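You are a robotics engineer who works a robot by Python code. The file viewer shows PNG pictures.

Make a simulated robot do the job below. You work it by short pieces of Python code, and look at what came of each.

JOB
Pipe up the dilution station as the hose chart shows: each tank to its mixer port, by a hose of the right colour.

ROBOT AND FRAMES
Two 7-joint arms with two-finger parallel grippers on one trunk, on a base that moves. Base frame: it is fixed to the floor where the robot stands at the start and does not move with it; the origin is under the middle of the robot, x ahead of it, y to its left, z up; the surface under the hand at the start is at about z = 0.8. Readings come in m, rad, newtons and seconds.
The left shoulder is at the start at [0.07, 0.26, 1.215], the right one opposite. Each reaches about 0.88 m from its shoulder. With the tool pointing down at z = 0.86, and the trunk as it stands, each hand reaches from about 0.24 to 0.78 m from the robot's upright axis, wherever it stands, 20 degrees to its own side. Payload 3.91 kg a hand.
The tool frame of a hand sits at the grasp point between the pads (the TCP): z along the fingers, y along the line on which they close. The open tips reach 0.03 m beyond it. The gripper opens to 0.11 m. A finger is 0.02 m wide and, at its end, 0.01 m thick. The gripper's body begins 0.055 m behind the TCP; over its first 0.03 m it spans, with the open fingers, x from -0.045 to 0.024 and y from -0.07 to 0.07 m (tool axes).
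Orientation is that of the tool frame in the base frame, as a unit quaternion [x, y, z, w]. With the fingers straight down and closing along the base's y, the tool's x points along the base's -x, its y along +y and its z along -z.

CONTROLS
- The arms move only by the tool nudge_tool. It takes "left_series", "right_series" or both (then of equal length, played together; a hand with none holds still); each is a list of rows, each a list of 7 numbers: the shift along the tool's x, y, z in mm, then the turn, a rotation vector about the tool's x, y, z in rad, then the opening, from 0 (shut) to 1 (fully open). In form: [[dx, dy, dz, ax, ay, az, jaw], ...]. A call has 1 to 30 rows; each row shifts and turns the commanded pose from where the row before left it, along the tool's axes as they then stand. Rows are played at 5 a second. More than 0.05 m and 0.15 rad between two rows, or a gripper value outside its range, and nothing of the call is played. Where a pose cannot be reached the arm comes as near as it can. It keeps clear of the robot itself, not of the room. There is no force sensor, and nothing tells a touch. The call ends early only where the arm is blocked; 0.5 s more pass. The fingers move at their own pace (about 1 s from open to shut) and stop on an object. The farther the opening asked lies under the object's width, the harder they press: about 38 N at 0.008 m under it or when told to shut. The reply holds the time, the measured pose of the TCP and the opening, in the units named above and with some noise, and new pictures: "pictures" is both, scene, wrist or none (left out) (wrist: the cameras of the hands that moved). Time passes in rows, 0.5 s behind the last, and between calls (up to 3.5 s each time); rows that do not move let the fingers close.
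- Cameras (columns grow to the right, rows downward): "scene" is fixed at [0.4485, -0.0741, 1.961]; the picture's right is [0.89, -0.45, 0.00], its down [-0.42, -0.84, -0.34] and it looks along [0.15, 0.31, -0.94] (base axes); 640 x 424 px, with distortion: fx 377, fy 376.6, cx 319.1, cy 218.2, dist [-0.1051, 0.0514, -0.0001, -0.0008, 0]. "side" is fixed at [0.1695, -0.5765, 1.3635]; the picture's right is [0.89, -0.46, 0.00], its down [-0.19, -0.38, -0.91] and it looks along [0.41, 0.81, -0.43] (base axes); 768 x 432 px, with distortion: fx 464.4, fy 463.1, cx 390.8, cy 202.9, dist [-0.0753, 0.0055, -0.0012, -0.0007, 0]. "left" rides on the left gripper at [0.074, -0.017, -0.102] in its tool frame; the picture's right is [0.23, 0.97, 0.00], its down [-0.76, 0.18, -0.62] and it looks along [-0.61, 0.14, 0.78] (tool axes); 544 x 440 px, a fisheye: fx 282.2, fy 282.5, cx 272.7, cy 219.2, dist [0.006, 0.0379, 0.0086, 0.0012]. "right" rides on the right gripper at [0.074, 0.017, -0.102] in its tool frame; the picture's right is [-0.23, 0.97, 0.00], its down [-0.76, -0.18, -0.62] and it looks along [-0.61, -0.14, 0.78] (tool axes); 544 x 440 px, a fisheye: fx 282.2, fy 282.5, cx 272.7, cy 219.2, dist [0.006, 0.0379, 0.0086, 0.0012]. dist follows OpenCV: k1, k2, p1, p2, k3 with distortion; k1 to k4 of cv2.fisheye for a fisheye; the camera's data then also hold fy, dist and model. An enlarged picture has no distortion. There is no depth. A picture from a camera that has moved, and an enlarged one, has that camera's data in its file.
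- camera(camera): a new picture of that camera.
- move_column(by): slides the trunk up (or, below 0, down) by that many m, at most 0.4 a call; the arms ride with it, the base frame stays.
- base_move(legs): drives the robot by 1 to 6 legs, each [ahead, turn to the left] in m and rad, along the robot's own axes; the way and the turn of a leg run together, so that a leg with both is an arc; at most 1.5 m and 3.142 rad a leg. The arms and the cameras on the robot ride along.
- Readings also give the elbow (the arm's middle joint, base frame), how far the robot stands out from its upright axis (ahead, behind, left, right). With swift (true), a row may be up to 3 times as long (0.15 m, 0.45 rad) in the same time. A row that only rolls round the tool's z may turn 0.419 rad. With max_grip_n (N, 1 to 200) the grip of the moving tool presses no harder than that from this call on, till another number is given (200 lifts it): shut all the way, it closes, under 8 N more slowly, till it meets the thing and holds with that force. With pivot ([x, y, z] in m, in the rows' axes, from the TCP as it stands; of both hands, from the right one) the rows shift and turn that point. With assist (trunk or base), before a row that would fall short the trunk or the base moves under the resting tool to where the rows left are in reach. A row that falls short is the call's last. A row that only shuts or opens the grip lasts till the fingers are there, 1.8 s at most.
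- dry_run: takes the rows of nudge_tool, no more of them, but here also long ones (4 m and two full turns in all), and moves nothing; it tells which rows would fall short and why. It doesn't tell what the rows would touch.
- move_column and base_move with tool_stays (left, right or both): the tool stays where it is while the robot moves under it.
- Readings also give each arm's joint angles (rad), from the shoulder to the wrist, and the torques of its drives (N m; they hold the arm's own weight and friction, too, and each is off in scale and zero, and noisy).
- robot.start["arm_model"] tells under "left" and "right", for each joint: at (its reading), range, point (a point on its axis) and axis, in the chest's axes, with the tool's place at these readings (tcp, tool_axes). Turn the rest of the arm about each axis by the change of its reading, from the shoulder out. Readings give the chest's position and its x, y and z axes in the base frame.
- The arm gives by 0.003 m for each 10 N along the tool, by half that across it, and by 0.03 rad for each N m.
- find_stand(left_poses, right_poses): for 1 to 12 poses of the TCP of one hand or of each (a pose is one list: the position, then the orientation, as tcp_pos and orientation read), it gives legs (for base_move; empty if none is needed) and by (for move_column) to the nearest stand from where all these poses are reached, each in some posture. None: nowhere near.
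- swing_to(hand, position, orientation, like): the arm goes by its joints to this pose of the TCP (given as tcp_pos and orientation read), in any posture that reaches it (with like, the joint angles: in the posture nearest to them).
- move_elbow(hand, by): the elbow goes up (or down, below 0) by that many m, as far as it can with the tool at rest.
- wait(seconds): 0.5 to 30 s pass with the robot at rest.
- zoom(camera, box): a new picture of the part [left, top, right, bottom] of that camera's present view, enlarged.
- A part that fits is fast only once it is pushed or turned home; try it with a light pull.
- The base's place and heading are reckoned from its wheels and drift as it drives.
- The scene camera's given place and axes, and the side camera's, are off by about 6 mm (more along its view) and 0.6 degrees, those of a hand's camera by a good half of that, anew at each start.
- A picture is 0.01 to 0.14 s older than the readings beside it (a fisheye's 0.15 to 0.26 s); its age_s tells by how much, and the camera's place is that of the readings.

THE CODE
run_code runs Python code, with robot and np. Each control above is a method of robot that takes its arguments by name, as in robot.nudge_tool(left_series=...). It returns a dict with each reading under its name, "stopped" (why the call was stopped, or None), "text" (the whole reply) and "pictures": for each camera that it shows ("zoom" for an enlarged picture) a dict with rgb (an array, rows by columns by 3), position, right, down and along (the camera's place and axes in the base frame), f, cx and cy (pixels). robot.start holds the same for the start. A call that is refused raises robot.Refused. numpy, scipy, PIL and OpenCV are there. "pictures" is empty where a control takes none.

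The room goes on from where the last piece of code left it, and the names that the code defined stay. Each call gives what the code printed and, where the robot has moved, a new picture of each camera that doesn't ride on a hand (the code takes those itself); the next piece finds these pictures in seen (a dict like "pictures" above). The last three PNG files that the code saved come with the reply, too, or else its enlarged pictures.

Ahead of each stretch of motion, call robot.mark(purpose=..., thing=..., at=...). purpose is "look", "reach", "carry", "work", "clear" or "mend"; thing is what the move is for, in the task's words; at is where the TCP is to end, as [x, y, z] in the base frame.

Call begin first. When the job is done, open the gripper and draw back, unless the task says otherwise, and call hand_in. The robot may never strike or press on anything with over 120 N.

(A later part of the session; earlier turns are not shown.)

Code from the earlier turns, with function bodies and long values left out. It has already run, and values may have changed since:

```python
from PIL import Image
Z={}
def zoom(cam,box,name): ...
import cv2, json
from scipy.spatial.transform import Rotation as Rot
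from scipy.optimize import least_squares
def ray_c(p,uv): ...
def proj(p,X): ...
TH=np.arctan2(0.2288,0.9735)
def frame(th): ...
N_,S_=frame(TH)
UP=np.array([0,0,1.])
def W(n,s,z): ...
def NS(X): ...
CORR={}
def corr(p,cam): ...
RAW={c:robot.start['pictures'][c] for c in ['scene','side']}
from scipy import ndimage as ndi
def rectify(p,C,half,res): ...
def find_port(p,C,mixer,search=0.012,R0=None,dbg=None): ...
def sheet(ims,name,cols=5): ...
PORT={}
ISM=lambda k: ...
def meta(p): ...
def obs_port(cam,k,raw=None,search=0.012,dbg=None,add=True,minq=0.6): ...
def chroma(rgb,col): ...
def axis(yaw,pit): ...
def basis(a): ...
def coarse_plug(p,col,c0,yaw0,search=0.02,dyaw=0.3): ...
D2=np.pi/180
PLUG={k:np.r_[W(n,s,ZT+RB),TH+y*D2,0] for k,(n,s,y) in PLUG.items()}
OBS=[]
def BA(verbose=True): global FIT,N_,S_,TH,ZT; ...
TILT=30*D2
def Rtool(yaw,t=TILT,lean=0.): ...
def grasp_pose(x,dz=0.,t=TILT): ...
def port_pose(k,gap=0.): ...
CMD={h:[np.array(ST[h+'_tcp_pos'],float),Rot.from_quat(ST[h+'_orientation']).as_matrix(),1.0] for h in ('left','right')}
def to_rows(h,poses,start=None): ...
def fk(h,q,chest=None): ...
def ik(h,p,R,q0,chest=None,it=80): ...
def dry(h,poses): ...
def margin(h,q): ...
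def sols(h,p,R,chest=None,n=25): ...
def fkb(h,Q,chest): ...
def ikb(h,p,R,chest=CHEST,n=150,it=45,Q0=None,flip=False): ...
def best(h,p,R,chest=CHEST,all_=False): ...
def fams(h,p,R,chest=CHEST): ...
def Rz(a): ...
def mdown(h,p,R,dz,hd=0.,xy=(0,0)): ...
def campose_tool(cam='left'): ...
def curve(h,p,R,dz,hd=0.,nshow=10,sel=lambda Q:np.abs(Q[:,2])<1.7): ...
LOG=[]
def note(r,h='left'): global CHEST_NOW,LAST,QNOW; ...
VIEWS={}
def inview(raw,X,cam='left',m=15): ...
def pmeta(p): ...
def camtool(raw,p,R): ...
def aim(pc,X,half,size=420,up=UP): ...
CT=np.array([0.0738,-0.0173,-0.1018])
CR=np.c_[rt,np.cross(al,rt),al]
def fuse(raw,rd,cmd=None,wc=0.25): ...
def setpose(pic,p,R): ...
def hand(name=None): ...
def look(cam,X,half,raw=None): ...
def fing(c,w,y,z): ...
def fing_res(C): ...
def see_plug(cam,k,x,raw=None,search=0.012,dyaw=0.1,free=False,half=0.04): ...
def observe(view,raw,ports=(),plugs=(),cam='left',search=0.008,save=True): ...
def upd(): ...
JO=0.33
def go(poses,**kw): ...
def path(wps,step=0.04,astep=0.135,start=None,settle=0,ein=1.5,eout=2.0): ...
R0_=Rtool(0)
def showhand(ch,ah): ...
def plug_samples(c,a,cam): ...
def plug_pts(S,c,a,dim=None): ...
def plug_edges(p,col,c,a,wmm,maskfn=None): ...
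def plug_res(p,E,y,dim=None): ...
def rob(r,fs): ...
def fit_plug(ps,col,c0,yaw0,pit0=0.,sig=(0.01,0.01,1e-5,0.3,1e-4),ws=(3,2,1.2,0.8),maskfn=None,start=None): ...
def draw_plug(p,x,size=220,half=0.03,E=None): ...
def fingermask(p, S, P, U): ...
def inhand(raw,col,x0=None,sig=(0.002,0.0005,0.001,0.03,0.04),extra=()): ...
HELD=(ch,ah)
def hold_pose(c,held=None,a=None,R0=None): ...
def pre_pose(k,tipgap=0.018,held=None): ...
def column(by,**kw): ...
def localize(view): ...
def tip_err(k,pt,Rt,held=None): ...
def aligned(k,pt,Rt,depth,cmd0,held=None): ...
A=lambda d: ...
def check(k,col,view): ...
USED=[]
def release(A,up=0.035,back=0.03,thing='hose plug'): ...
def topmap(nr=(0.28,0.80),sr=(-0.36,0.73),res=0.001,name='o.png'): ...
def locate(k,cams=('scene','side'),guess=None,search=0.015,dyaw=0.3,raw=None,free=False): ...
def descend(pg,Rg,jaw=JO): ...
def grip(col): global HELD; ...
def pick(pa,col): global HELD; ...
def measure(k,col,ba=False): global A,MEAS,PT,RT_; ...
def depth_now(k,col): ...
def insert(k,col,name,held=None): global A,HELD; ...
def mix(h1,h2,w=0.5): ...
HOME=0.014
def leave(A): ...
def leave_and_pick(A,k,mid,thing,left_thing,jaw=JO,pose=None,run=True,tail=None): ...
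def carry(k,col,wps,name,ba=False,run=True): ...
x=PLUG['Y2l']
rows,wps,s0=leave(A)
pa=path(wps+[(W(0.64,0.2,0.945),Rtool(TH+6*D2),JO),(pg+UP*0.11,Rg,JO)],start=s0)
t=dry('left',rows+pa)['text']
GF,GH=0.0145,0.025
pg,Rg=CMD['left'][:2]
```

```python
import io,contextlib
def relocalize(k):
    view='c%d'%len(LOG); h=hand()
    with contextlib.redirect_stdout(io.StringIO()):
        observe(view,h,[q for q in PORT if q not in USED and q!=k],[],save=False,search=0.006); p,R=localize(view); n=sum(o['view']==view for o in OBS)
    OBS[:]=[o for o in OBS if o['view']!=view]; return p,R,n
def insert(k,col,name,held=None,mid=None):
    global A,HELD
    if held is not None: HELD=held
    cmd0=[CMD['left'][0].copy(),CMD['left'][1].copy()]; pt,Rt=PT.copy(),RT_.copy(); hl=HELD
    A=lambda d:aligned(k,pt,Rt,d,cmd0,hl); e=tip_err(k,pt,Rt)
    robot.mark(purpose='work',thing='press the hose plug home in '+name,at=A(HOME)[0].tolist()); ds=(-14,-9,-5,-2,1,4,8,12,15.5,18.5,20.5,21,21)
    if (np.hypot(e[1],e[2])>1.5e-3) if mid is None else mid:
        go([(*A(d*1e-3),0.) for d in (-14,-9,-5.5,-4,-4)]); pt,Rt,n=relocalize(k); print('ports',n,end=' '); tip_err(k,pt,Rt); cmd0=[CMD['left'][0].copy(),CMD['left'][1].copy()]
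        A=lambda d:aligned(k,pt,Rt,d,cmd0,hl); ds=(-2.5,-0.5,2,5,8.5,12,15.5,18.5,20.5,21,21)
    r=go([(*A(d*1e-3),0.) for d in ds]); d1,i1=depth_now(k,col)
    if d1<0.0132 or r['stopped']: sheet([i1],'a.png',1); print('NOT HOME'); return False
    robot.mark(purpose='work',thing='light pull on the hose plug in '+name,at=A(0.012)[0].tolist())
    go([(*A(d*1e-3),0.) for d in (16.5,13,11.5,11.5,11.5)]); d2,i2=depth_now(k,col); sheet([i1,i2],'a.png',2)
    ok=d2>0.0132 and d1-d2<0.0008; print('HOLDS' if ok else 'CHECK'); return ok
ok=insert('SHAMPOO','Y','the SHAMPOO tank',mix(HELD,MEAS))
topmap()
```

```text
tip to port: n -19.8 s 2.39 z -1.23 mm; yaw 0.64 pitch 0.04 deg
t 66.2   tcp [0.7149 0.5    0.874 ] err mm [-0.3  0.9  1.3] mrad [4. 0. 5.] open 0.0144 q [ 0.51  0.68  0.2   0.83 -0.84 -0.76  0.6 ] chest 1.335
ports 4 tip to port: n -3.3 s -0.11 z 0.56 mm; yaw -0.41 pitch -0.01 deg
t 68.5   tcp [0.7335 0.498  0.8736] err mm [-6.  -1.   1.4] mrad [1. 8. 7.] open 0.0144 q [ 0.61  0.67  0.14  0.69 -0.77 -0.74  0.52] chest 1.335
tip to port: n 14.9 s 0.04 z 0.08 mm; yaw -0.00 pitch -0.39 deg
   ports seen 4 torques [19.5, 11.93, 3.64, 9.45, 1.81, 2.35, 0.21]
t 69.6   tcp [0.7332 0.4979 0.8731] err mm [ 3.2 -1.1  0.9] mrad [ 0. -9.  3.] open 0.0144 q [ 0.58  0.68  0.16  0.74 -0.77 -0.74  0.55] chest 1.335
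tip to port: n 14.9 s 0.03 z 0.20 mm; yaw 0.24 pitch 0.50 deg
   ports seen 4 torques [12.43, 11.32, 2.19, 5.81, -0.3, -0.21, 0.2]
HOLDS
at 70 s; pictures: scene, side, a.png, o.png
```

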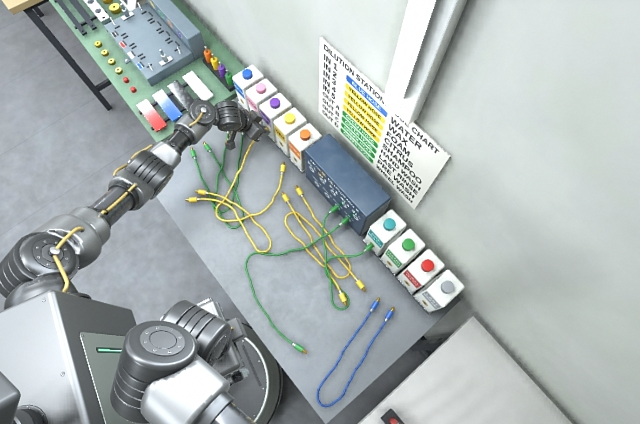

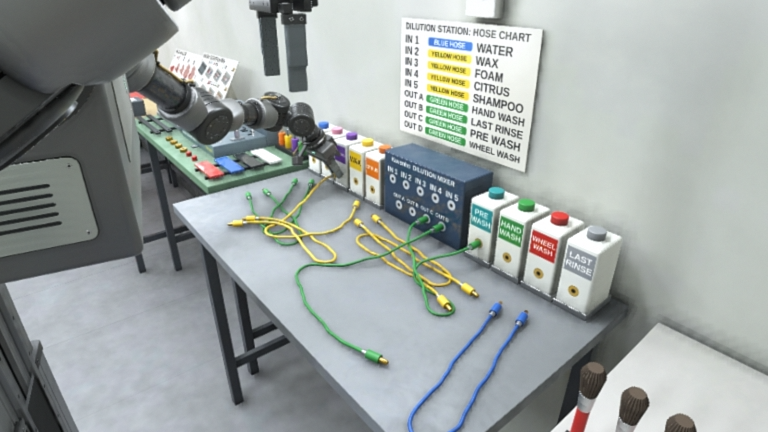

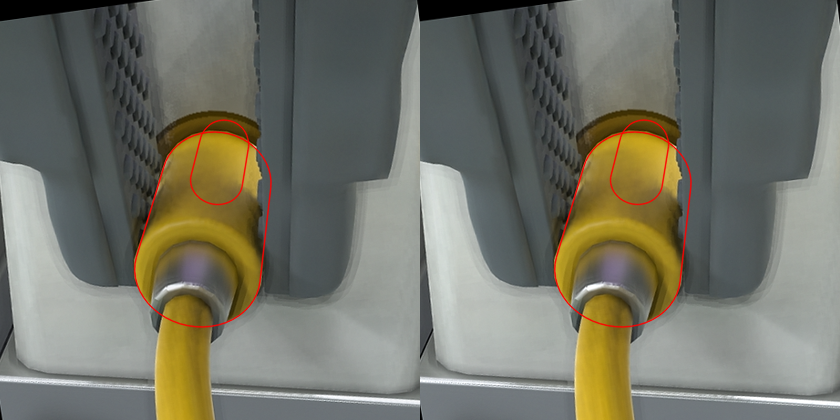

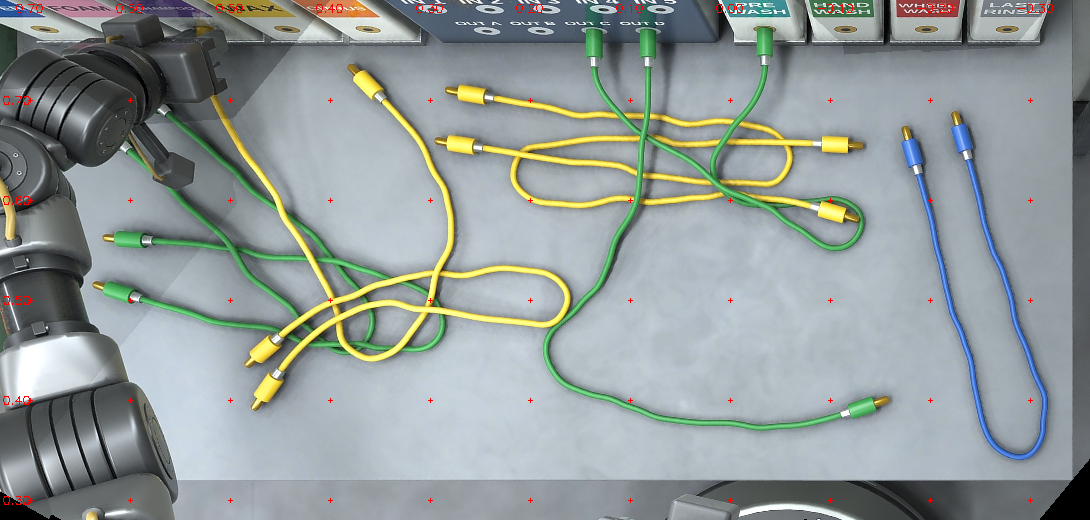

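```python
USED.append('SHAMPOO'); HOME=0.0143
locate('Y2r',guess=(0.718,0.362,45))
x=PLUG['Y2r']; pg,Rg=grasp_pose(x)
def clearance(p,R,op):
    """least distance of the gripper's corners from the station's face"""
    pts=[[sx,sy*0.061,z] for sx in(-0.024,0.024) for sy in(-1,1) for z in(-0.055,-0.1)]+[[-0.046,sy*0.025,z] for sy in(-1,1) for z in(-0.06,-0.11)]
    pts+=[[sx*0.01,sy*(op/2+0.01),0.03] for sx in(-1,1) for sy in(-1,1)]+[[sx*0.012,sy*(op/2+0.016),0.008] for sx in(-1,1) for sy in(-1,1)]+[[0.09,sy*0.02-0.014,-0.1] for sy in(-1,1)]
    n=NS(p+np.array(pts)@R.T)[:,0]; return round((NS(PORT['A'])[0]-n.max())*1e3,1),np.round(pts[n.argmax()],3)
print(clearance(pg,Rg,0.030))
leave_and_pick(A,'Y2r',lambda pg,Rg:[(pg+UP*0.07-N_*0.02+S_*0.04,Rtool(TH+28*D2),0.3)],'other plug of the first yellow hose','yellow hose plug in the SHAMPOO tank',jaw=0.28,run=clearance(pg,Rg,0.03)[0]>7)
```

```text
Y2r scene [0.7152 0.3619 0.8076] heading 44.3 q 0.88
Y2r side [0.7148 0.3613 0.8076] heading 44.6 q 0.91
Y2r joint [0.7153 0.3621 0.8072] heading 44.5 pitch -0.4 169 186
(np.float64(15.6), array([-0.024, -0.061, -0.055]))
14 every row is in reach
t 71.5   tcp [0.6983 0.5002 0.913 ] err mm [1.3 1.4 0.8] mrad [ 0. -5.  7.] open 0.0367 q [ 0.44  0.7   0.3   1.04 -1.01 -0.87  0.79] chest 1.335
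t 74.3   tcp [0.7043 0.3526 0.8316] err mm [-0.7  0.6 -0.6] mrad [ 4. -3.  4.] open 0.0143 q [ 0.48  0.48 -0.28  1.13 -0.26 -1.25  1.37] chest 1.335
ahead 14.8 left -0.0 below 25.0 mm, yaw 0.3 pitch 0.2 deg 55 60 83
at 74 s; pictures: scene, side, h.png, a.png
```

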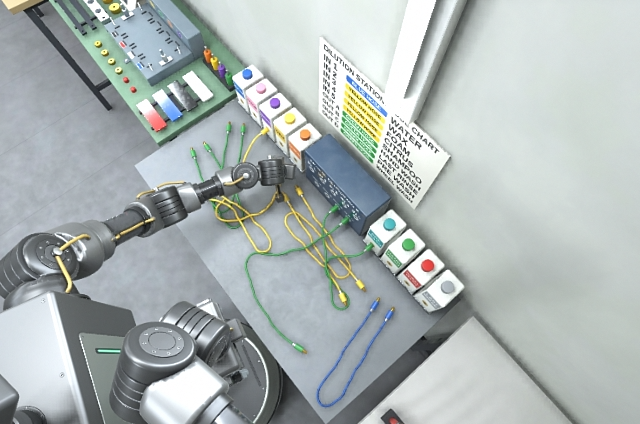

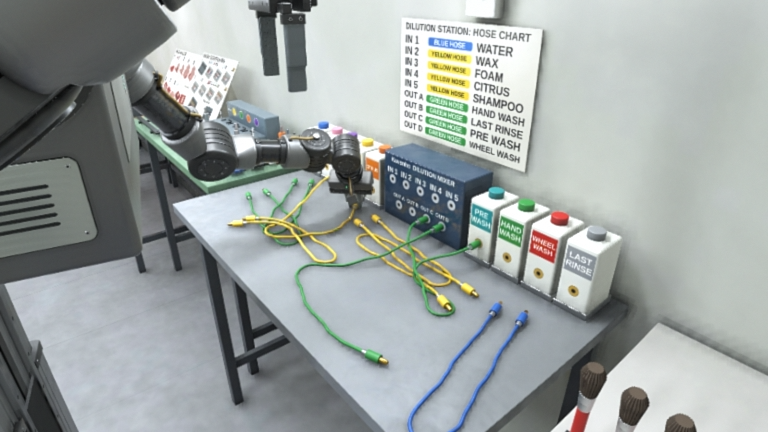

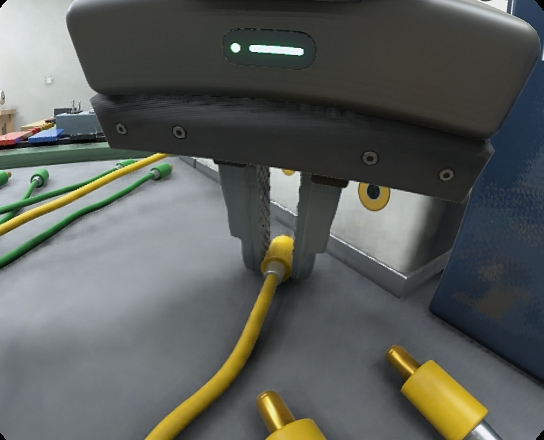

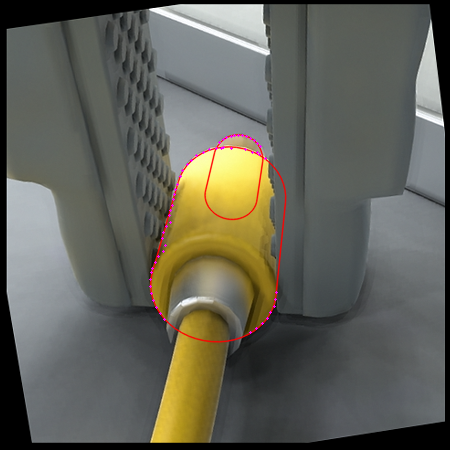

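```python
pg,Rg=CMD['left'][:2]
carry('IN5','Y',lambda p1,R1:[(pg+UP*0.04-N_*0.008,Rtool(x[3]-6*D2),0,0.025),(W(0.67,0.31,0.97),Rtool(TH+12*D2),0),(W(0.655,0.16,0.985),Rtool(TH-4*D2),0),(p1+UP*0.012-N_*0.03+S_*0.008,R1,0)],'yellow SHAMPOO hose plug to IN 5',ba=True)
```

```text
15 every row is in reach
t 77.7   tcp [0.697  0.0495 0.9325] err mm [-1.1  1.  -1.7] mrad [ 5. -2.  6.] open 0.0144 q [ 0.66  0.19 -0.41  1.34 -0.79 -1.38  1.35] chest 1.335
IN1 [-2.3  1.6] 11.98 | IN2 [-1.9  1.7] 11.98 | IN3 [-1.5  1.9] 11.94 | A [-2.4  2.3] 11.97 | B [-2.   2.3] 11.97 | CITRUS [-3.2  1.9] 10.75 | HAND [0.1 3. ] 10.83 | 
localize n 7 d mm [-0.98  0.59 -1.32] mrad [-1.8  0.7  0.8] cost 14.0
true-cmd [-1.6  1.5 -2.3] [ 3. -3.  9.]
now   ahead 14.5 left -0.1 below 24.7 mm, yaw 0.5 pitch -0.2 deg 50 60 82
grasp ahead 14.8 left -0.0 below 25.0 mm, yaw 0.3 pitch 0.2 deg
tip to port: n -19.7 s 1.36 z -2.53 mm; yaw -0.53 pitch 0.16 deg
tip to port: n -20.0 s 1.42 z -2.42 mm; yaw -0.31 pitch -0.21 deg
at 78 s; pictures: scene, side, h.png, a.png
```

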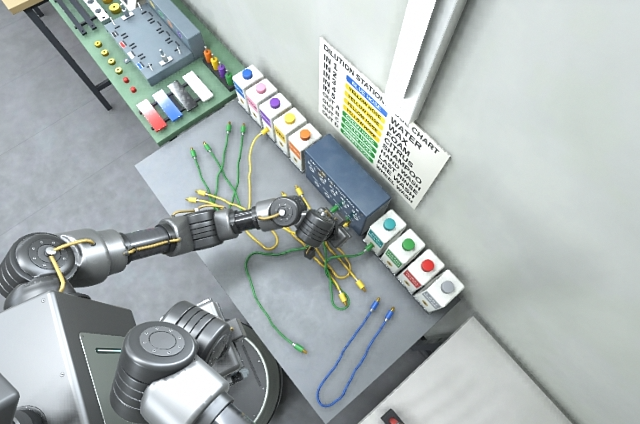

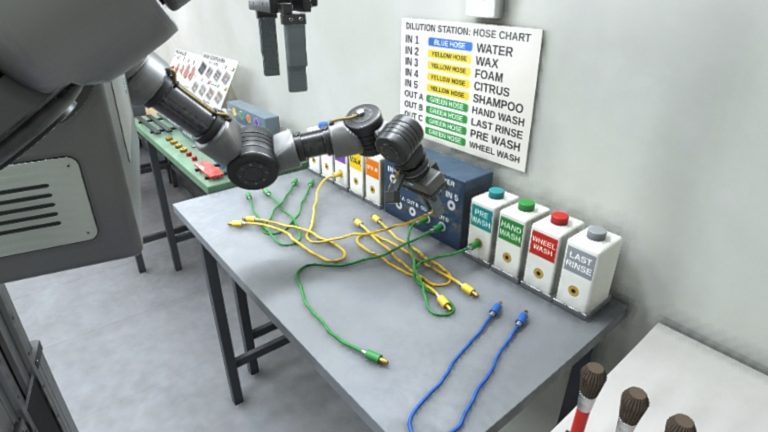

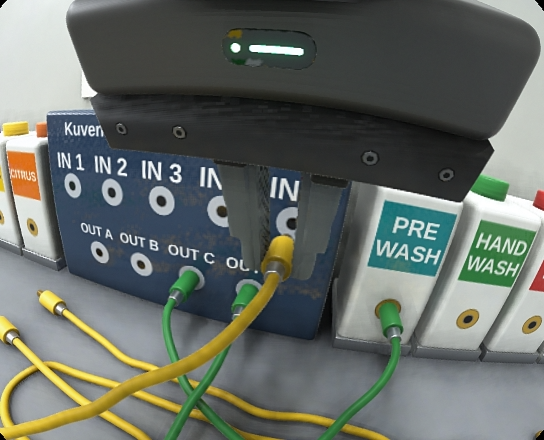

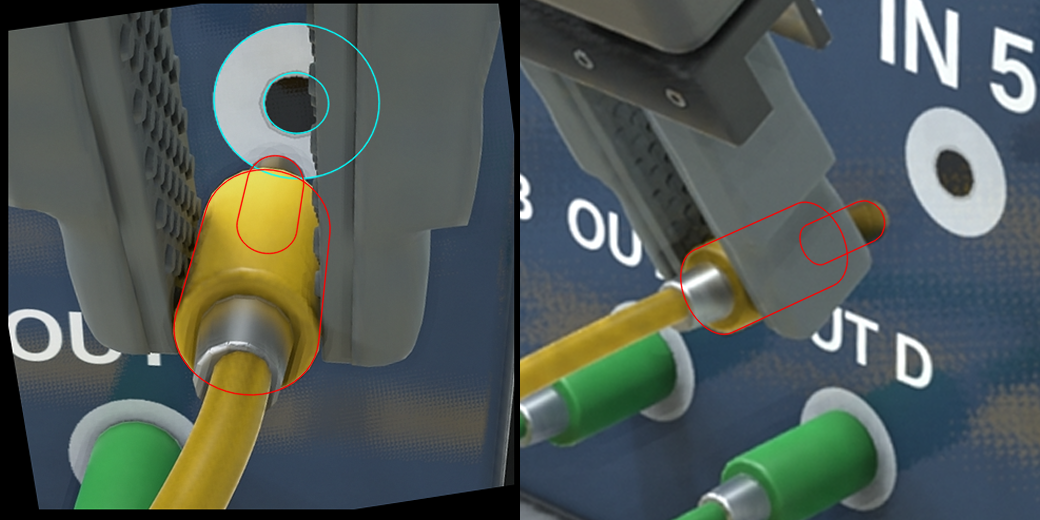

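```python
lv=OBS[-1]['view']; OBS[:]=[o for o in OBS if o['view']!=lv]; keep={k:v.copy() for k,v in PLUG.items()}; BA(); 
ok=insert('IN5','Y','IN 5',mix(HELD,MEAS))
topmap()
```

```text
scene rot mrad [-0.4 10.5  0.2] pos mm [ 1.5  4.2 -6.5] +- [1.1 1.2 0.7 1.5 1.3 1. ] rms mm 0.08
side rot mrad [ 0.2  2.7 -4.8] pos mm [-2.1 -0.9  3.5] +- [0.6 0.8 0.6 0.9 0.7 1. ] rms mm 0.08
left rot mrad [-2.9 -1.5  2.6] pos mm [ 4.8 -1.8 -5.2] +- [0.7 0.7 0.4 0.1 0.3 0.4] rms mm 0.07
right rot mrad [-4.4  1.6  1.4] pos mm [ 0.9 -0.6 -5.8] +- [1.7 1.4 1.1 0.8 1.1 0.8] rms mm 0.08
ZT 0.8001 +-0.0004 TH 12.590 +-0.040 cost 88.7 nobs 150
IN1 [0.7586 0.2561 0.9092]; IN5 [0.7586 0.0483 0.9092]; A [0.7586 0.2301 0.844 ]; D [0.7586 0.0743 0.844 ]; CITRUS [0.7587 0.3432 0.849 ]; WATER [0.7586 0.6551 0.849 ]; PRE [ 0.7586 -0.0396  0.849 ]; LAST [ 0.7586 -0.2733  0.849 ]; 
+- [0.2967 0.236  0.3432]
tip to port: n -19.7 s 1.22 z -2.16 mm; yaw -0.41 pitch -0.02 deg
t 78.8   tcp [0.7124 0.0466 0.9363] err mm [ 0.2 -1.8  2.3] mrad [-2. -2. -3.] open 0.0144 q [ 0.7   0.19 -0.44  1.27 -0.76 -1.35  1.33] chest 1.335
ports 8 tip to port: n -4.5 s -0.81 z 1.83 mm; yaw 0.11 pitch 0.08 deg
t 81.2   tcp [0.7325 0.0481 0.935 ] err mm [-5.3 -1.3  2.8] mrad [-3.  8. -0.] open 0.0144 q [ 0.76  0.19 -0.47  1.16 -0.72 -1.29  1.3 ] chest 1.334
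tip to port: n 14.9 s 0.12 z -0.13 mm; yaw -0.00 pitch -0.51 deg
   ports seen 7 torques [25.25, 1.09, 5.09, 7.42, 2.33, 1.05, 0.18]
t 82.6   tcp [0.7307 0.0482 0.9341] err mm [ 2.4 -1.2  1.9] mrad [ -1. -11.  -6.] open 0.0144 q [ 0.74  0.2  -0.48  1.2  -0.7  -1.3   1.31] chest 1.334
tip to port: n 14.7 s 0.03 z 0.03 mm; yaw 0.15 pitch 0.48 deg
   ports seen 7 torques [15.68, -1.94, 1.75, 5.94, -0.01, -0.5, 0.2]
HOLDS
at 83 s; pictures: scene, side, a.png, o.png
```

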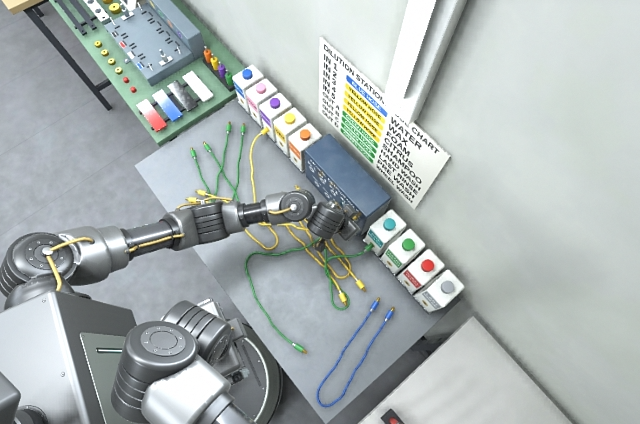

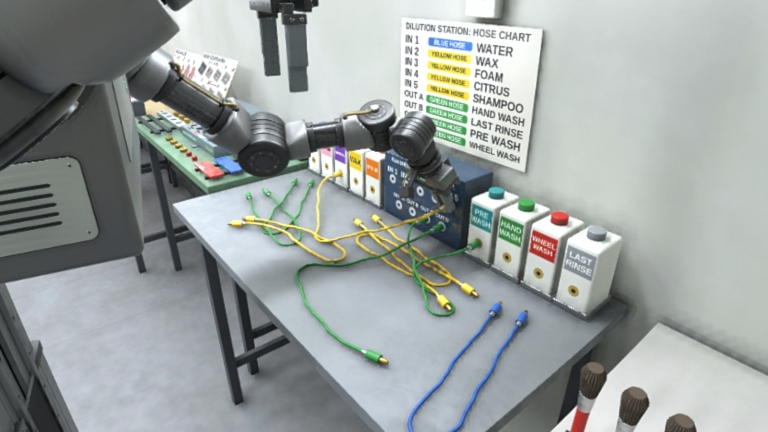

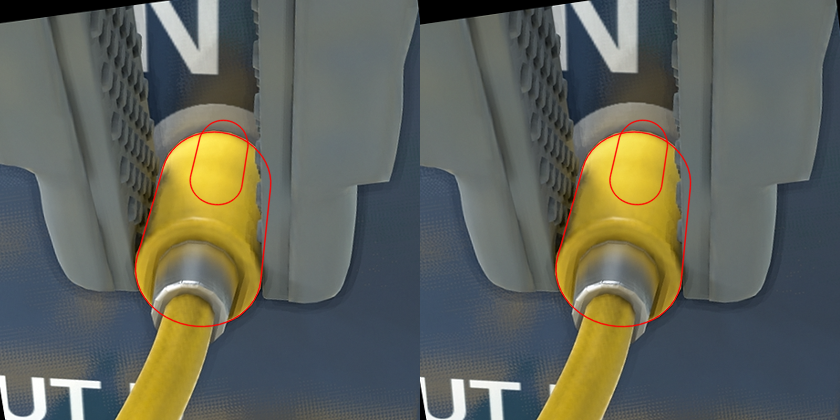

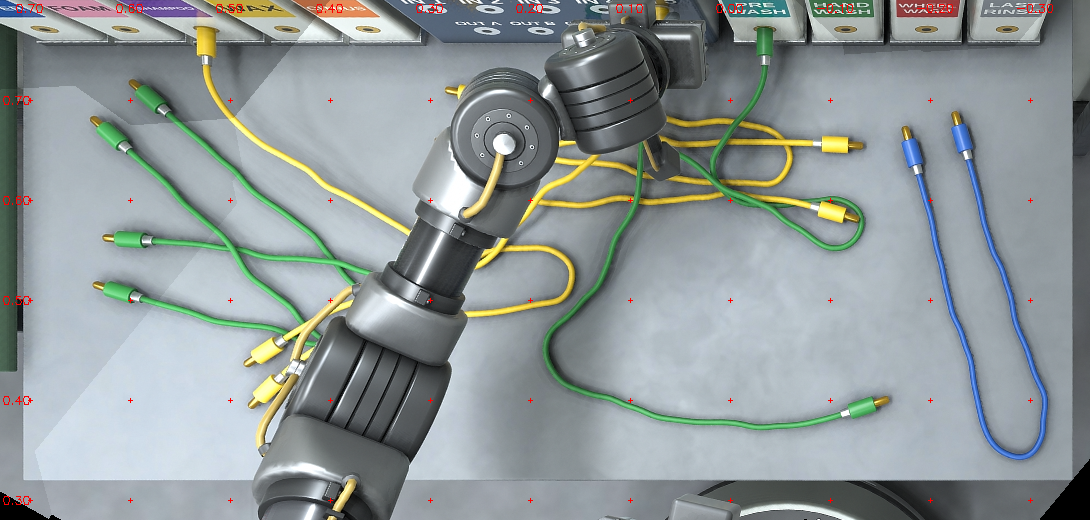

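```python
USED.append('IN5')
rows,wps,s0=leave(A); pg,Rg=grasp_pose(PLUG['Y3f'])
pa=path(wps+[(W(0.665,0.16,1.0),Rtool(TH+15*D2,25*D2),JO),(W(0.655,0.275,0.95),Rtool(TH+45*D2,22*D2),JO)],start=s0,settle=1)
t=dry('left',rows+pa)['text']; print(len(pa),t)
if 'every row' in t:
    robot.mark(purpose='clear',thing='yellow hose plug in IN 5',at=pa[3][0].tolist()); go(rows+pa[:4])
    robot.mark(purpose='reach',thing='plug of the second yellow hose',at=pg.tolist()); go(pa[4:])
topmap(); zoom('side',[320,185,490,300],'b'); h=hand('h')
```

```text
12 every row is in reach
t 84.7   tcp [0.6822 0.066  0.9872] err mm [-1.5 -0.8  3.2] mrad [ 4. -1. -1.] open 0.0364 q [ 0.61  0.04 -0.08  1.5  -0.94 -1.68  1.28] chest 1.335
t 86.6   tcp [0.6542 0.2745 0.9526] err mm [-0.8 -0.5  2.6] mrad [ 2.  4. -3.] open 0.0364 q [ 0.48  0.17  0.24  1.57 -0.8  -1.87  1.46] chest 1.335
at 87 s; pictures: scene, side, o.png, b.png, h.png
```

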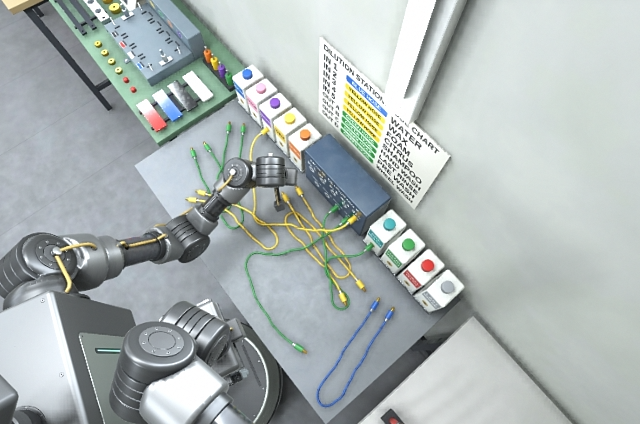

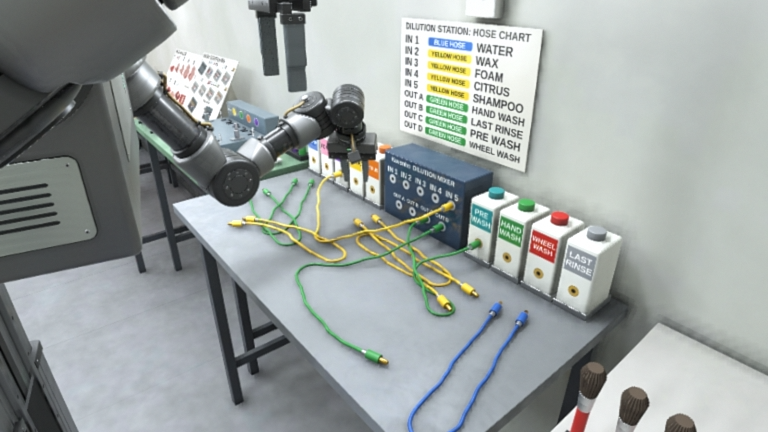

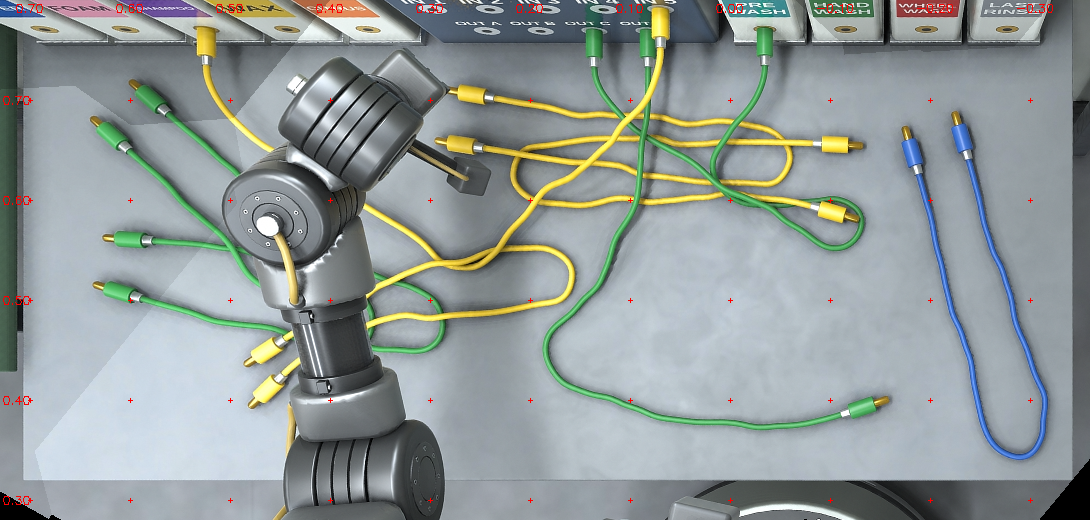

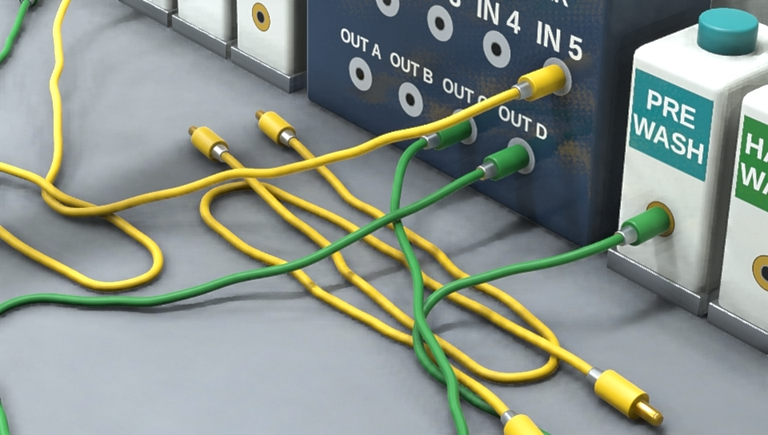

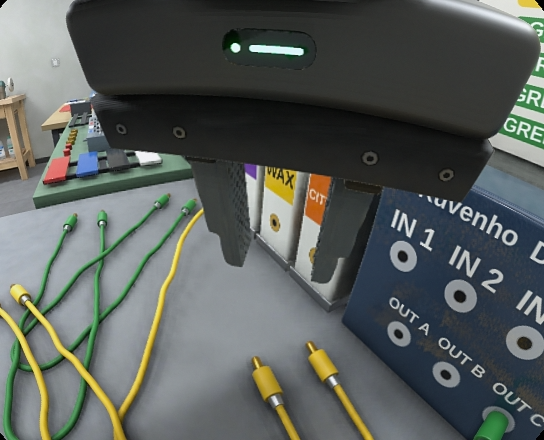

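```python
SC=corr(RAW['scene'],'scene')['position']
def hose3d(map_pts,side_pic,side_pts):
    sp=corr(side_pic,'side'); P=np.array(side_pts,float); P=np.vstack([np.linspace(a,b,40) for a,b in zip(P[:-1],P[1:])]); out=[]
    for u,v in map_pts:
        X=W(0.80-v/1000,0.73-u/1000,0.808); zs=np.arange(0.80,0.96,0.001); C=X+(SC-X)*((zs-0.808)/(SC[2]-0.808))[:,None]
        d=np.linalg.norm(proj(sp,C)[:,None]-P[None],axis=2).min(1); out.append(NS(C[d.argmin()])); print(np.round(out[-1],3),round(d.min(),1))
    return np.array(out)
H5=hose3d([(660,50),(640,108),(620,133),(600,155),(575,174),(550,188),(520,225),(490,258)],Z['b'],[(520,92),(470,113),(400,135),(350,152),(290,171),(240,179),(150,200),(80,212)])
for k in ('Y3f','Y3r'):
    locate(k); pg,Rg=grasp_pose(PLUG[k]); print('camera at',NS(pg+Rg@(CT+[0.006,0.004,-0.003])),'clear',clearance(pg,Rg,0.036))
    print(dry('left',path([(pg+UP*0.05,Rtool(PLUG[k][3]-12*D2,25*D2),JO)]+descend(pg,Rg)))['text'])
```

```text
[0.721 0.049 0.908] 0.6
[0.672 0.07  0.894] 1.0
[0.651 0.092 0.881] 0.1
[0.633 0.114 0.867] 0.5
[0.618 0.143 0.851] 0.2
[0.607 0.171 0.838] 0.4
[0.573 0.205 0.823] 0.5
[0.542 0.24  0.809] 0.6
Y3f scene [0.6557 0.2676 0.808 ] heading 81.0 q 0.88
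Y3f side [0.6551 0.2669 0.808 ] heading 82.0 q 0.65
Y3f joint [0.6558 0.268  0.8074] heading 80.6 pitch -2.0 181 196
camera at [0.6468 0.1316 0.8833] clear (np.float64(46.0), array([-0.024, -0.061, -0.055]))
every row is in reach
Y3r scene [0.7059 0.257  0.8079] heading 80.1 q 0.79
Y3r side [0.7052 0.2561 0.8079] heading 79.8 q 0.90
Y3r joint [0.706  0.2572 0.8072] heading 80.0 pitch -0.2 163 196
camera at [0.6955 0.121  0.8831] clear (np.float64(-3.8), array([-0.024, -0.061, -0.055]))
every row is in reach
at 87 s; pictures: scene, side, a.png
```

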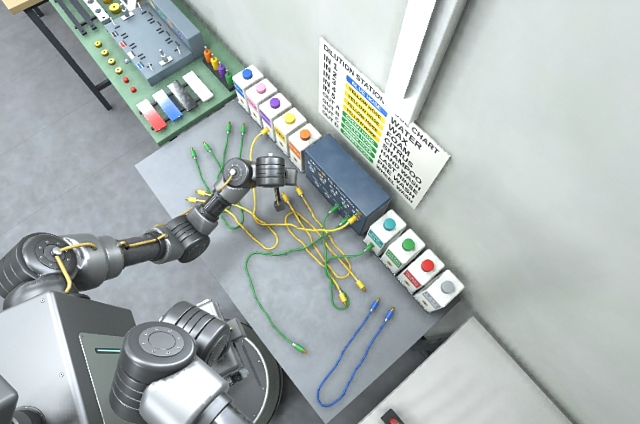

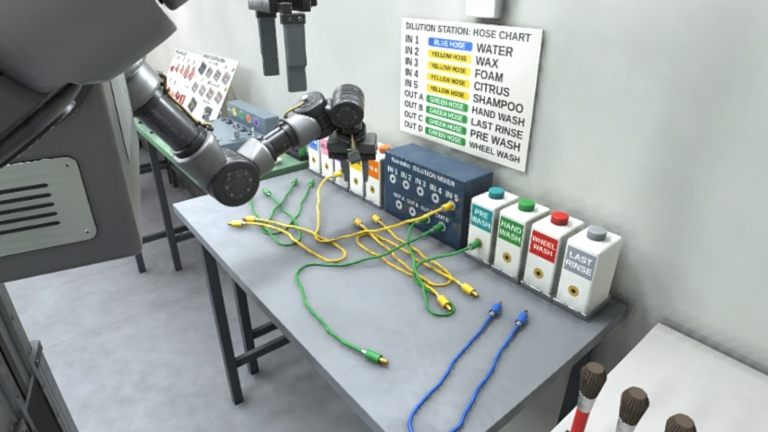

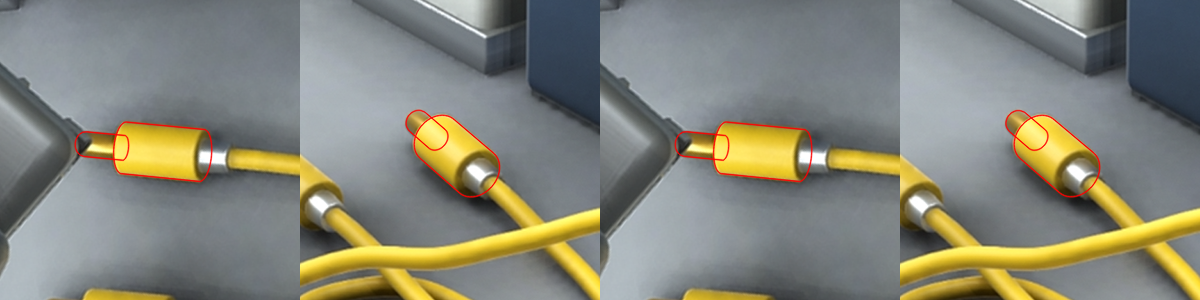

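```python
def gfh(t): return 0.01*np.cos(t)+0.03*np.sin(t)-0.0092,0.01*np.sin(t)+0.03*np.cos(t)-0.006
def grasp_pose(x,dz=0.,t=TILT,lean=0.):
    global EXPECT
    f,hh=gfh(t); Rt=Rtool(0,t); EXPECT=(Rt.T@np.array([f,0,-hh]),Rt.T@axis(0,x[4])); R=Rtool(x[3],t,lean)
    return x[:3]-R@EXPECT[0]+UP*dz,R
def pick(pa,col):
    global HELD
    p,R=pa[-1][:2]; r=go(pa+[(p,R,0.)]); h=hand('h')
    ch,ah,y,inf,v=inhand(h,col,EXPECT); print(showhand(ch,ah),inf['inl'],inf['n'],inf['tot'],'| expected',showhand(*EXPECT)); Image.fromarray(draw_plug(v,y,450,0.03,inf['E'][0])).save('a.png'); HELD=(ch,ah)
def rebase(w=0.7):
    h=hand(); p,R=h['tcp']; CMD['left'][0]=(1-w)*CMD['left'][0]+w*p
rebase()
x=PLUG['Y3f']; pg,Rg=grasp_pose(x,t=24*D2)
pa=path([(pg+UP*0.05+S_*0.008,Rtool(x[3]-10*D2,22*D2),JO)]+descend(pg,Rg),settle=1); t=dry('left',pa)['text']; print(t)
if 'every row' in t: pick(pa,'Y')
```

```text
every row is in reach
t 89.3   tcp [0.6554 0.2543 0.8326] err mm [ 1.5 -1.8 -0.3] mrad [-7.  1. -2.] open 0.0143 q [ 0.55  0.29 -0.26  1.1  -0.4  -1.67  2.11] chest 1.335
ahead 15.7 left -0.1 below 23.8 mm, yaw 0.4 pitch 4.1 deg 58 62 87 | expected ahead 14.7 left 0.0 below 24.1 mm, yaw 0.0 pitch 4.0 deg
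at 89 s; pictures: scene, side, h.png, a.png
```

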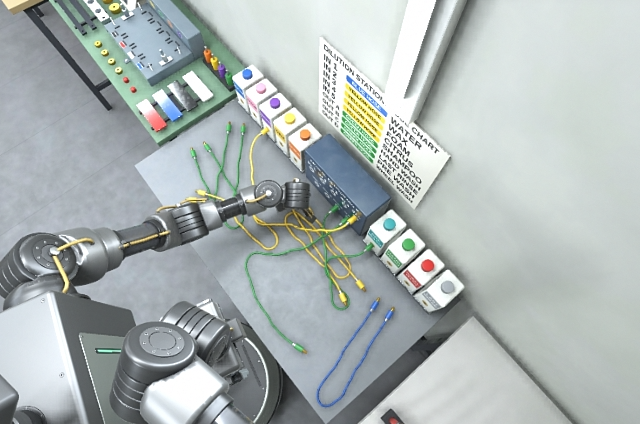

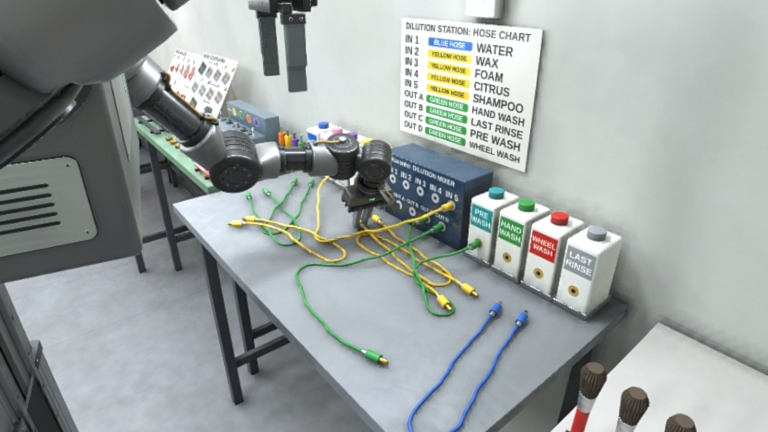

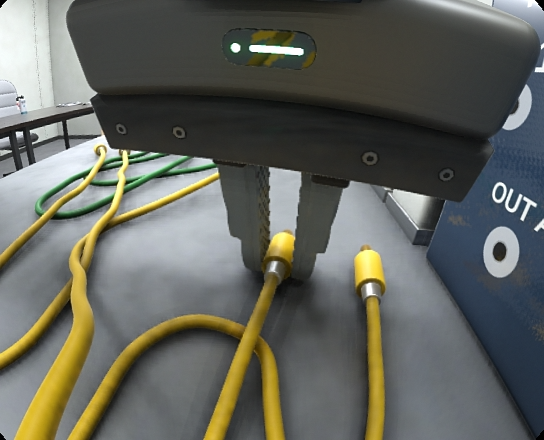

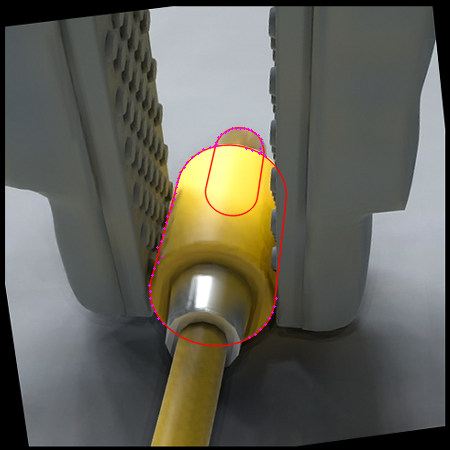

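```python
def find_arc(p,C,mixer,R0):
    """centre of a partly hidden ring of known radius, close to where it is expected"""
    res=0.0001; half=R0+0.007; im,g=rectify(p,C,half,res); f=cv2.GaussianBlur(im.astype(np.float32),(0,0),1.5)
    ch=f[...,:2].mean(2) if mixer else (f[...,0]-f[...,2])/(f.sum(2)+60)*500
    cx=cy=half/res; r=R0/res; a=np.linspace(0,2*np.pi,180,endpoint=False); ii=np.arange(180)
    for w in (32,12,7):
        t=np.arange(-w,w+.1,0.25); X=cx+np.cos(a)[:,None]*(r+t); Y=cy+np.sin(a)[:,None]*(r+t)
        pr=ndi.map_coordinates(ch,[Y,X],order=1); gr=-ndi.gaussian_filter1d(pr,5,axis=1,order=1); b=gr.argmax(1); st=gr.max(1); x,y=X[ii,b],Y[ii,b]
        col=lambda d:np.stack([ndi.map_coordinates(f[...,c],[y+np.sin(a)*d,x+np.cos(a)*d],order=1) for c in range(3)],1)
        ci,co=col(-16),col(9)
        if mixer: ok=(np.abs(ci[:,0]-ci[:,2])<0.16*ci.sum(1)/3+6)&(co[:,2]>1.18*co[:,0])&(ci[:,0]>1.35*co[:,0])
        else: ok=(ci[:,0]>1.6*ci[:,2])&(ci[:,0]>1.05*ci[:,1])&(np.abs(co[:,0]-co[:,2])<0.13*co.sum(1)/3)&(co[:,2]>1.7*ci[:,2])&(co[:,0]>0.9*ci[:,0])
        ok&=(b>0)&(b<len(t)-1)
        if ok.sum()<30: return None
        s=least_squares(lambda q:np.hypot(x[ok]-q[0],y[ok]-q[1])-r,[cx,cy],loss='cauchy',f_scale=w/8); cx,cy=s.x
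    inl=np.abs(s.fun)<2.2; U=np.c_[np.cos(a),np.sin(a)][ok][inl]
    if inl.sum()<40 or np.linalg.eigvalsh(U.T@U)[0]<8: return None
    return np.array(C)-(cx*res-half)*S_-(cy*res-half)*UP,inl.sum()/180
def sight(view,h,maxd=0.36):
    VIEWS[view]=(pmeta(h),LAST,None); out=[]
    for k in PORT:
        if not inview(h,PORT[k],m=22) or np.linalg.norm(PORT[k]-h['position'])>maxd: continue
        uv=proj(corr(h,'left'),PORT[k])[0]
        try: p=look('left',PORT[k],0.022,h)
        except Exception: continue
        pc=corr(p,'left'); r=find_arc(pc,PORT[k],ISM(k),0.01205 if ISM(k) else 0.0109)
        if r is None: continue
        OBS.append(dict(cam='left',p=pmeta(p),k=k,uv=proj(pc,r[0])[0],q=r[1],view=view)); out.append('%s(%.2f) %s'%(k,r[1],np.round(NS(r[0]-PORT[k])[1:]*1e3,1)))
    return out
def localize(view,sp=0.0008,sr=0.0015):
    m=VIEWS[view][0]; p,R=m['tcp']; ob=[o for o in OBS if o['view']==view and o['k'] in PORT]
    if not len(ob): print('no ports seen'); return p,R
    rv,dp=CORR['left']; Rc=CR@Rot.from_rotvec(rv).as_matrix(); ct=CT+CR@dp
    D=np.array([ray_c(o['p'],o['uv'])[0] for o in ob]); X=np.array([PORT[o['k']] for o in ob]); wq=np.array([1. if o['q']>0.85 else 2. for o in ob])
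    def f(v):
        Rn=R@Rot.from_rotvec(v[:3]).as_matrix(); Xc=((X-p-v[3:])@Rn-ct)@Rc; e=np.cross(Xc,D); d=np.linalg.norm(Xc,axis=1)
        return np.r_[rob((e/(wq*np.hypot(0.00008,d*0.0003))[:,None]).ravel(),2.),v[:3]/sr,v[3:]/sp]
    s=least_squares(f,np.zeros(6),x_scale=1e-3); print('localize n',len(ob),'d mm',np.round(NS(s.x[3:])*1e3,2),'mrad',np.round(s.x[:3]*1e3,1),'cost %.1f'%(2*s.cost))
    return p+s.x[3:],R@Rot.from_rotvec(s.x[:3]).as_matrix()
def fix(h,verbose=True):
    view='tmp'; o=sight(view,h)
    if verbose: print(' | '.join(o)); r=localize(view)
    else:
        with contextlib.redirect_stdout(io.StringIO()): r=localize(view)
    OBS[:]=[q for q in OBS if q['view']!=view]; return r[0],r[1],len(o)
def relocalize(k): return fix(hand(),False)
def depth_now(k,col):
    h=hand(); p,R,n=fix(h,False); e=tip_err(k,p,R); pp,RR=h['tcp']; yh=np.r_[pp+RR@HELD[0],np.arctan2(*(RR@HELD[1])[1::-1]),np.arcsin((RR@HELD[1])[2])]
    v=aim(corr(look('left',yh[:3],0.03,h),'left'),yh[:3]+N_*0.005,0.03,480); print('   ports seen',n,'torques',LAST['left_joint torques'])
    return e[0],draw_plug(v,yh,360,0.028)
def measure(k,col,ba=False):
    global PT,RT_,MEAS
    h=hand('h'); pt,Rt,n=fix(h)
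    print('true-cmd',np.round(NS(pt-CMD['left'][0])*1e3,1),np.round(Rot.from_matrix(CMD['left'][1].T@Rt).as_rotvec()*1e3))
    ch,ah,y,inf,v=inhand(h,col,HELD,sig=(0.001,0.0003,0.0007,0.008,0.025)); MEAS=(ch,ah); print('now  ',showhand(ch,ah),inf['inl'],inf['n'],inf['tot']); print('grasp',showhand(*HELD))
    tip_err(k,pt,Rt); tip_err(k,pt,Rt,(ch,ah)); CMD['left'][:2]=[pt,Rt]; PT,RT_=pt,Rt
    p,R=h['tcp']; yh=np.r_[p+R@HELD[0],np.arctan2(*(R@HELD[1])[1::-1]),np.arcsin((R@HELD[1])[2])]
    ys=np.r_[pt+Rt@HELD[0],yh[3:]]; vs=aim(corr(look('side',ys[:3],0.05),'side'),ys[:3]+N_*0.01,0.05,480)
    ph=np.linspace(0,2*np.pi,60)[:,None]; C=p+R@(Rt.T@(PORT[k]-pt)); v['rgb']=v['rgb'].copy()
    for rr in (0.0047,0.012 if ISM(k) else 0.011): cv2.polylines(v['rgb'],[(proj(v,C+rr*(np.cos(ph)*S_+np.sin(ph)*UP))*16).astype(np.int32)],True,(0,255,255),1,cv2.LINE_AA,4)
    sheet([draw_plug(v,yh,520,0.03),draw_plug(vs,ys,520,0.045)],'a.png',2)
def drychk(ps):
    nn=int(np.ceil(len(ps)/30)); t=dry('left',ps[::-1][::nn][::-1])['text']; print(len(ps),t); return 'every row' in t
def carry(k,col,wps,name,run=True):
    p1,R1=pre_pose(k,0.012); pb=path(wps(p1,R1)+[(p1-N_*0.012+UP*0.001,R1,0,0.03),(p1,R1,0,0.006)],settle=2,eout=1.5)
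    if drychk(pb) and run:
        robot.mark(purpose='carry',thing=name,at=p1.tolist()); r=go(pb)
        if not r['stopped']: measure(k,col)
def insert(k,col,name,held=None,mid=None):
    global A,HELD
    if held is not None: HELD=held
    cmd0=[CMD['left'][0].copy(),CMD['left'][1].copy()]; pt,Rt=PT.copy(),RT_.copy(); hl=HELD
    A=lambda d:aligned(k,pt,Rt,d,cmd0,hl); e=tip_err(k,pt,Rt)
    robot.mark(purpose='work',thing='press the hose plug home in '+name,at=A(HOME)[0].tolist()); ds=(-9,-5.5,-2,1,4,8,12,15.5,18.5,20.5,21,21)
    if (np.hypot(e[1],e[2])>1.5e-3) if mid is None else mid:
        go([(*A(d*1e-3),0.) for d in (-8.5,-5.5,-4,-4,-4)]); pt,Rt,n=relocalize(k); print('ports',n,end=' '); tip_err(k,pt,Rt); cmd0=[CMD['left'][0].copy(),CMD['left'][1].copy()]
        A=lambda d:aligned(k,pt,Rt,d,cmd0,hl); ds=(-2.5,-0.5,2,5,8.5,12,15.5,18.5,20.5,21,21)
    r=go([(*A(d*1e-3),0.) for d in ds]); d1,i1=depth_now(k,col)
    if d1<0.0132 or r['stopped']: sheet([i1],'a.png',1); print('NOT HOME'); return False
    robot.mark(purpose='work',thing='light pull on the hose plug in '+name,at=A(0.012)[0].tolist())
    go([(*A(d*1e-3),0.) for d in (16.5,13,11.7,11.7,11.7)]); d2,i2=depth_now(k,col); sheet([i1,i2],'a.png',2)
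    ok=d2>0.0132 and d1-d2<0.0008; print('HOLDS' if ok else 'CHECK'); return ok
pg,Rg=CMD['left'][:2]
carry('CITRUS','Y',lambda p1,R1:[(pg+UP*0.028+S_*0.01,Rtool(x[3]-4*D2,24*D2),0,0.025),(W(0.645,0.335,0.885),Rtool(TH+35*D2,25*D2),0),(p1+UP*0.006-N_*0.03,R1,0)],'yellow hose plug to the CITRUS tank')
```

```text
17 every row is in reach
t 93.1   tcp [0.7053 0.3429 0.8732] err mm [ 0.3 -0.5 -0.7] mrad [-1. -1. -3.] open 0.0143 q [ 0.48  0.54  0.    1.19 -0.96 -1.01  1.05] chest 1.335
IN2(1.00) [-0.3  0. ] | A(0.74) [-0.3  0.3] | B(0.69) [-0.1  0.3] | CITRUS(0.42) [-0.8  0.4] | WAX(1.00) [-1.   0.4] | SHAMPOO(0.69) [-1.   0.5] | FOAM(1.00) [-1.2  0.5]
localize n 7 d mm [-0.54  0.77 -0.1 ] mrad [1.2 0.  0.3] cost 2.8
true-cmd [-1.   0.3 -0.6] [ 0. -1. -2.]
now   ahead 15.9 left -0.0 below 24.0 mm, yaw 0.6 pitch 4.1 deg 49 57 87
grasp ahead 15.7 left -0.1 below 23.8 mm, yaw 0.4 pitch 4.1 deg
tip to port: n -12.9 s 0.30 z -0.57 mm; yaw 0.09 pitch 0.06 deg
tip to port: n -12.8 s 0.41 z -0.77 mm; yaw 0.26 pitch 0.05 deg
at 93 s; pictures: scene, side, h.png, a.png
```

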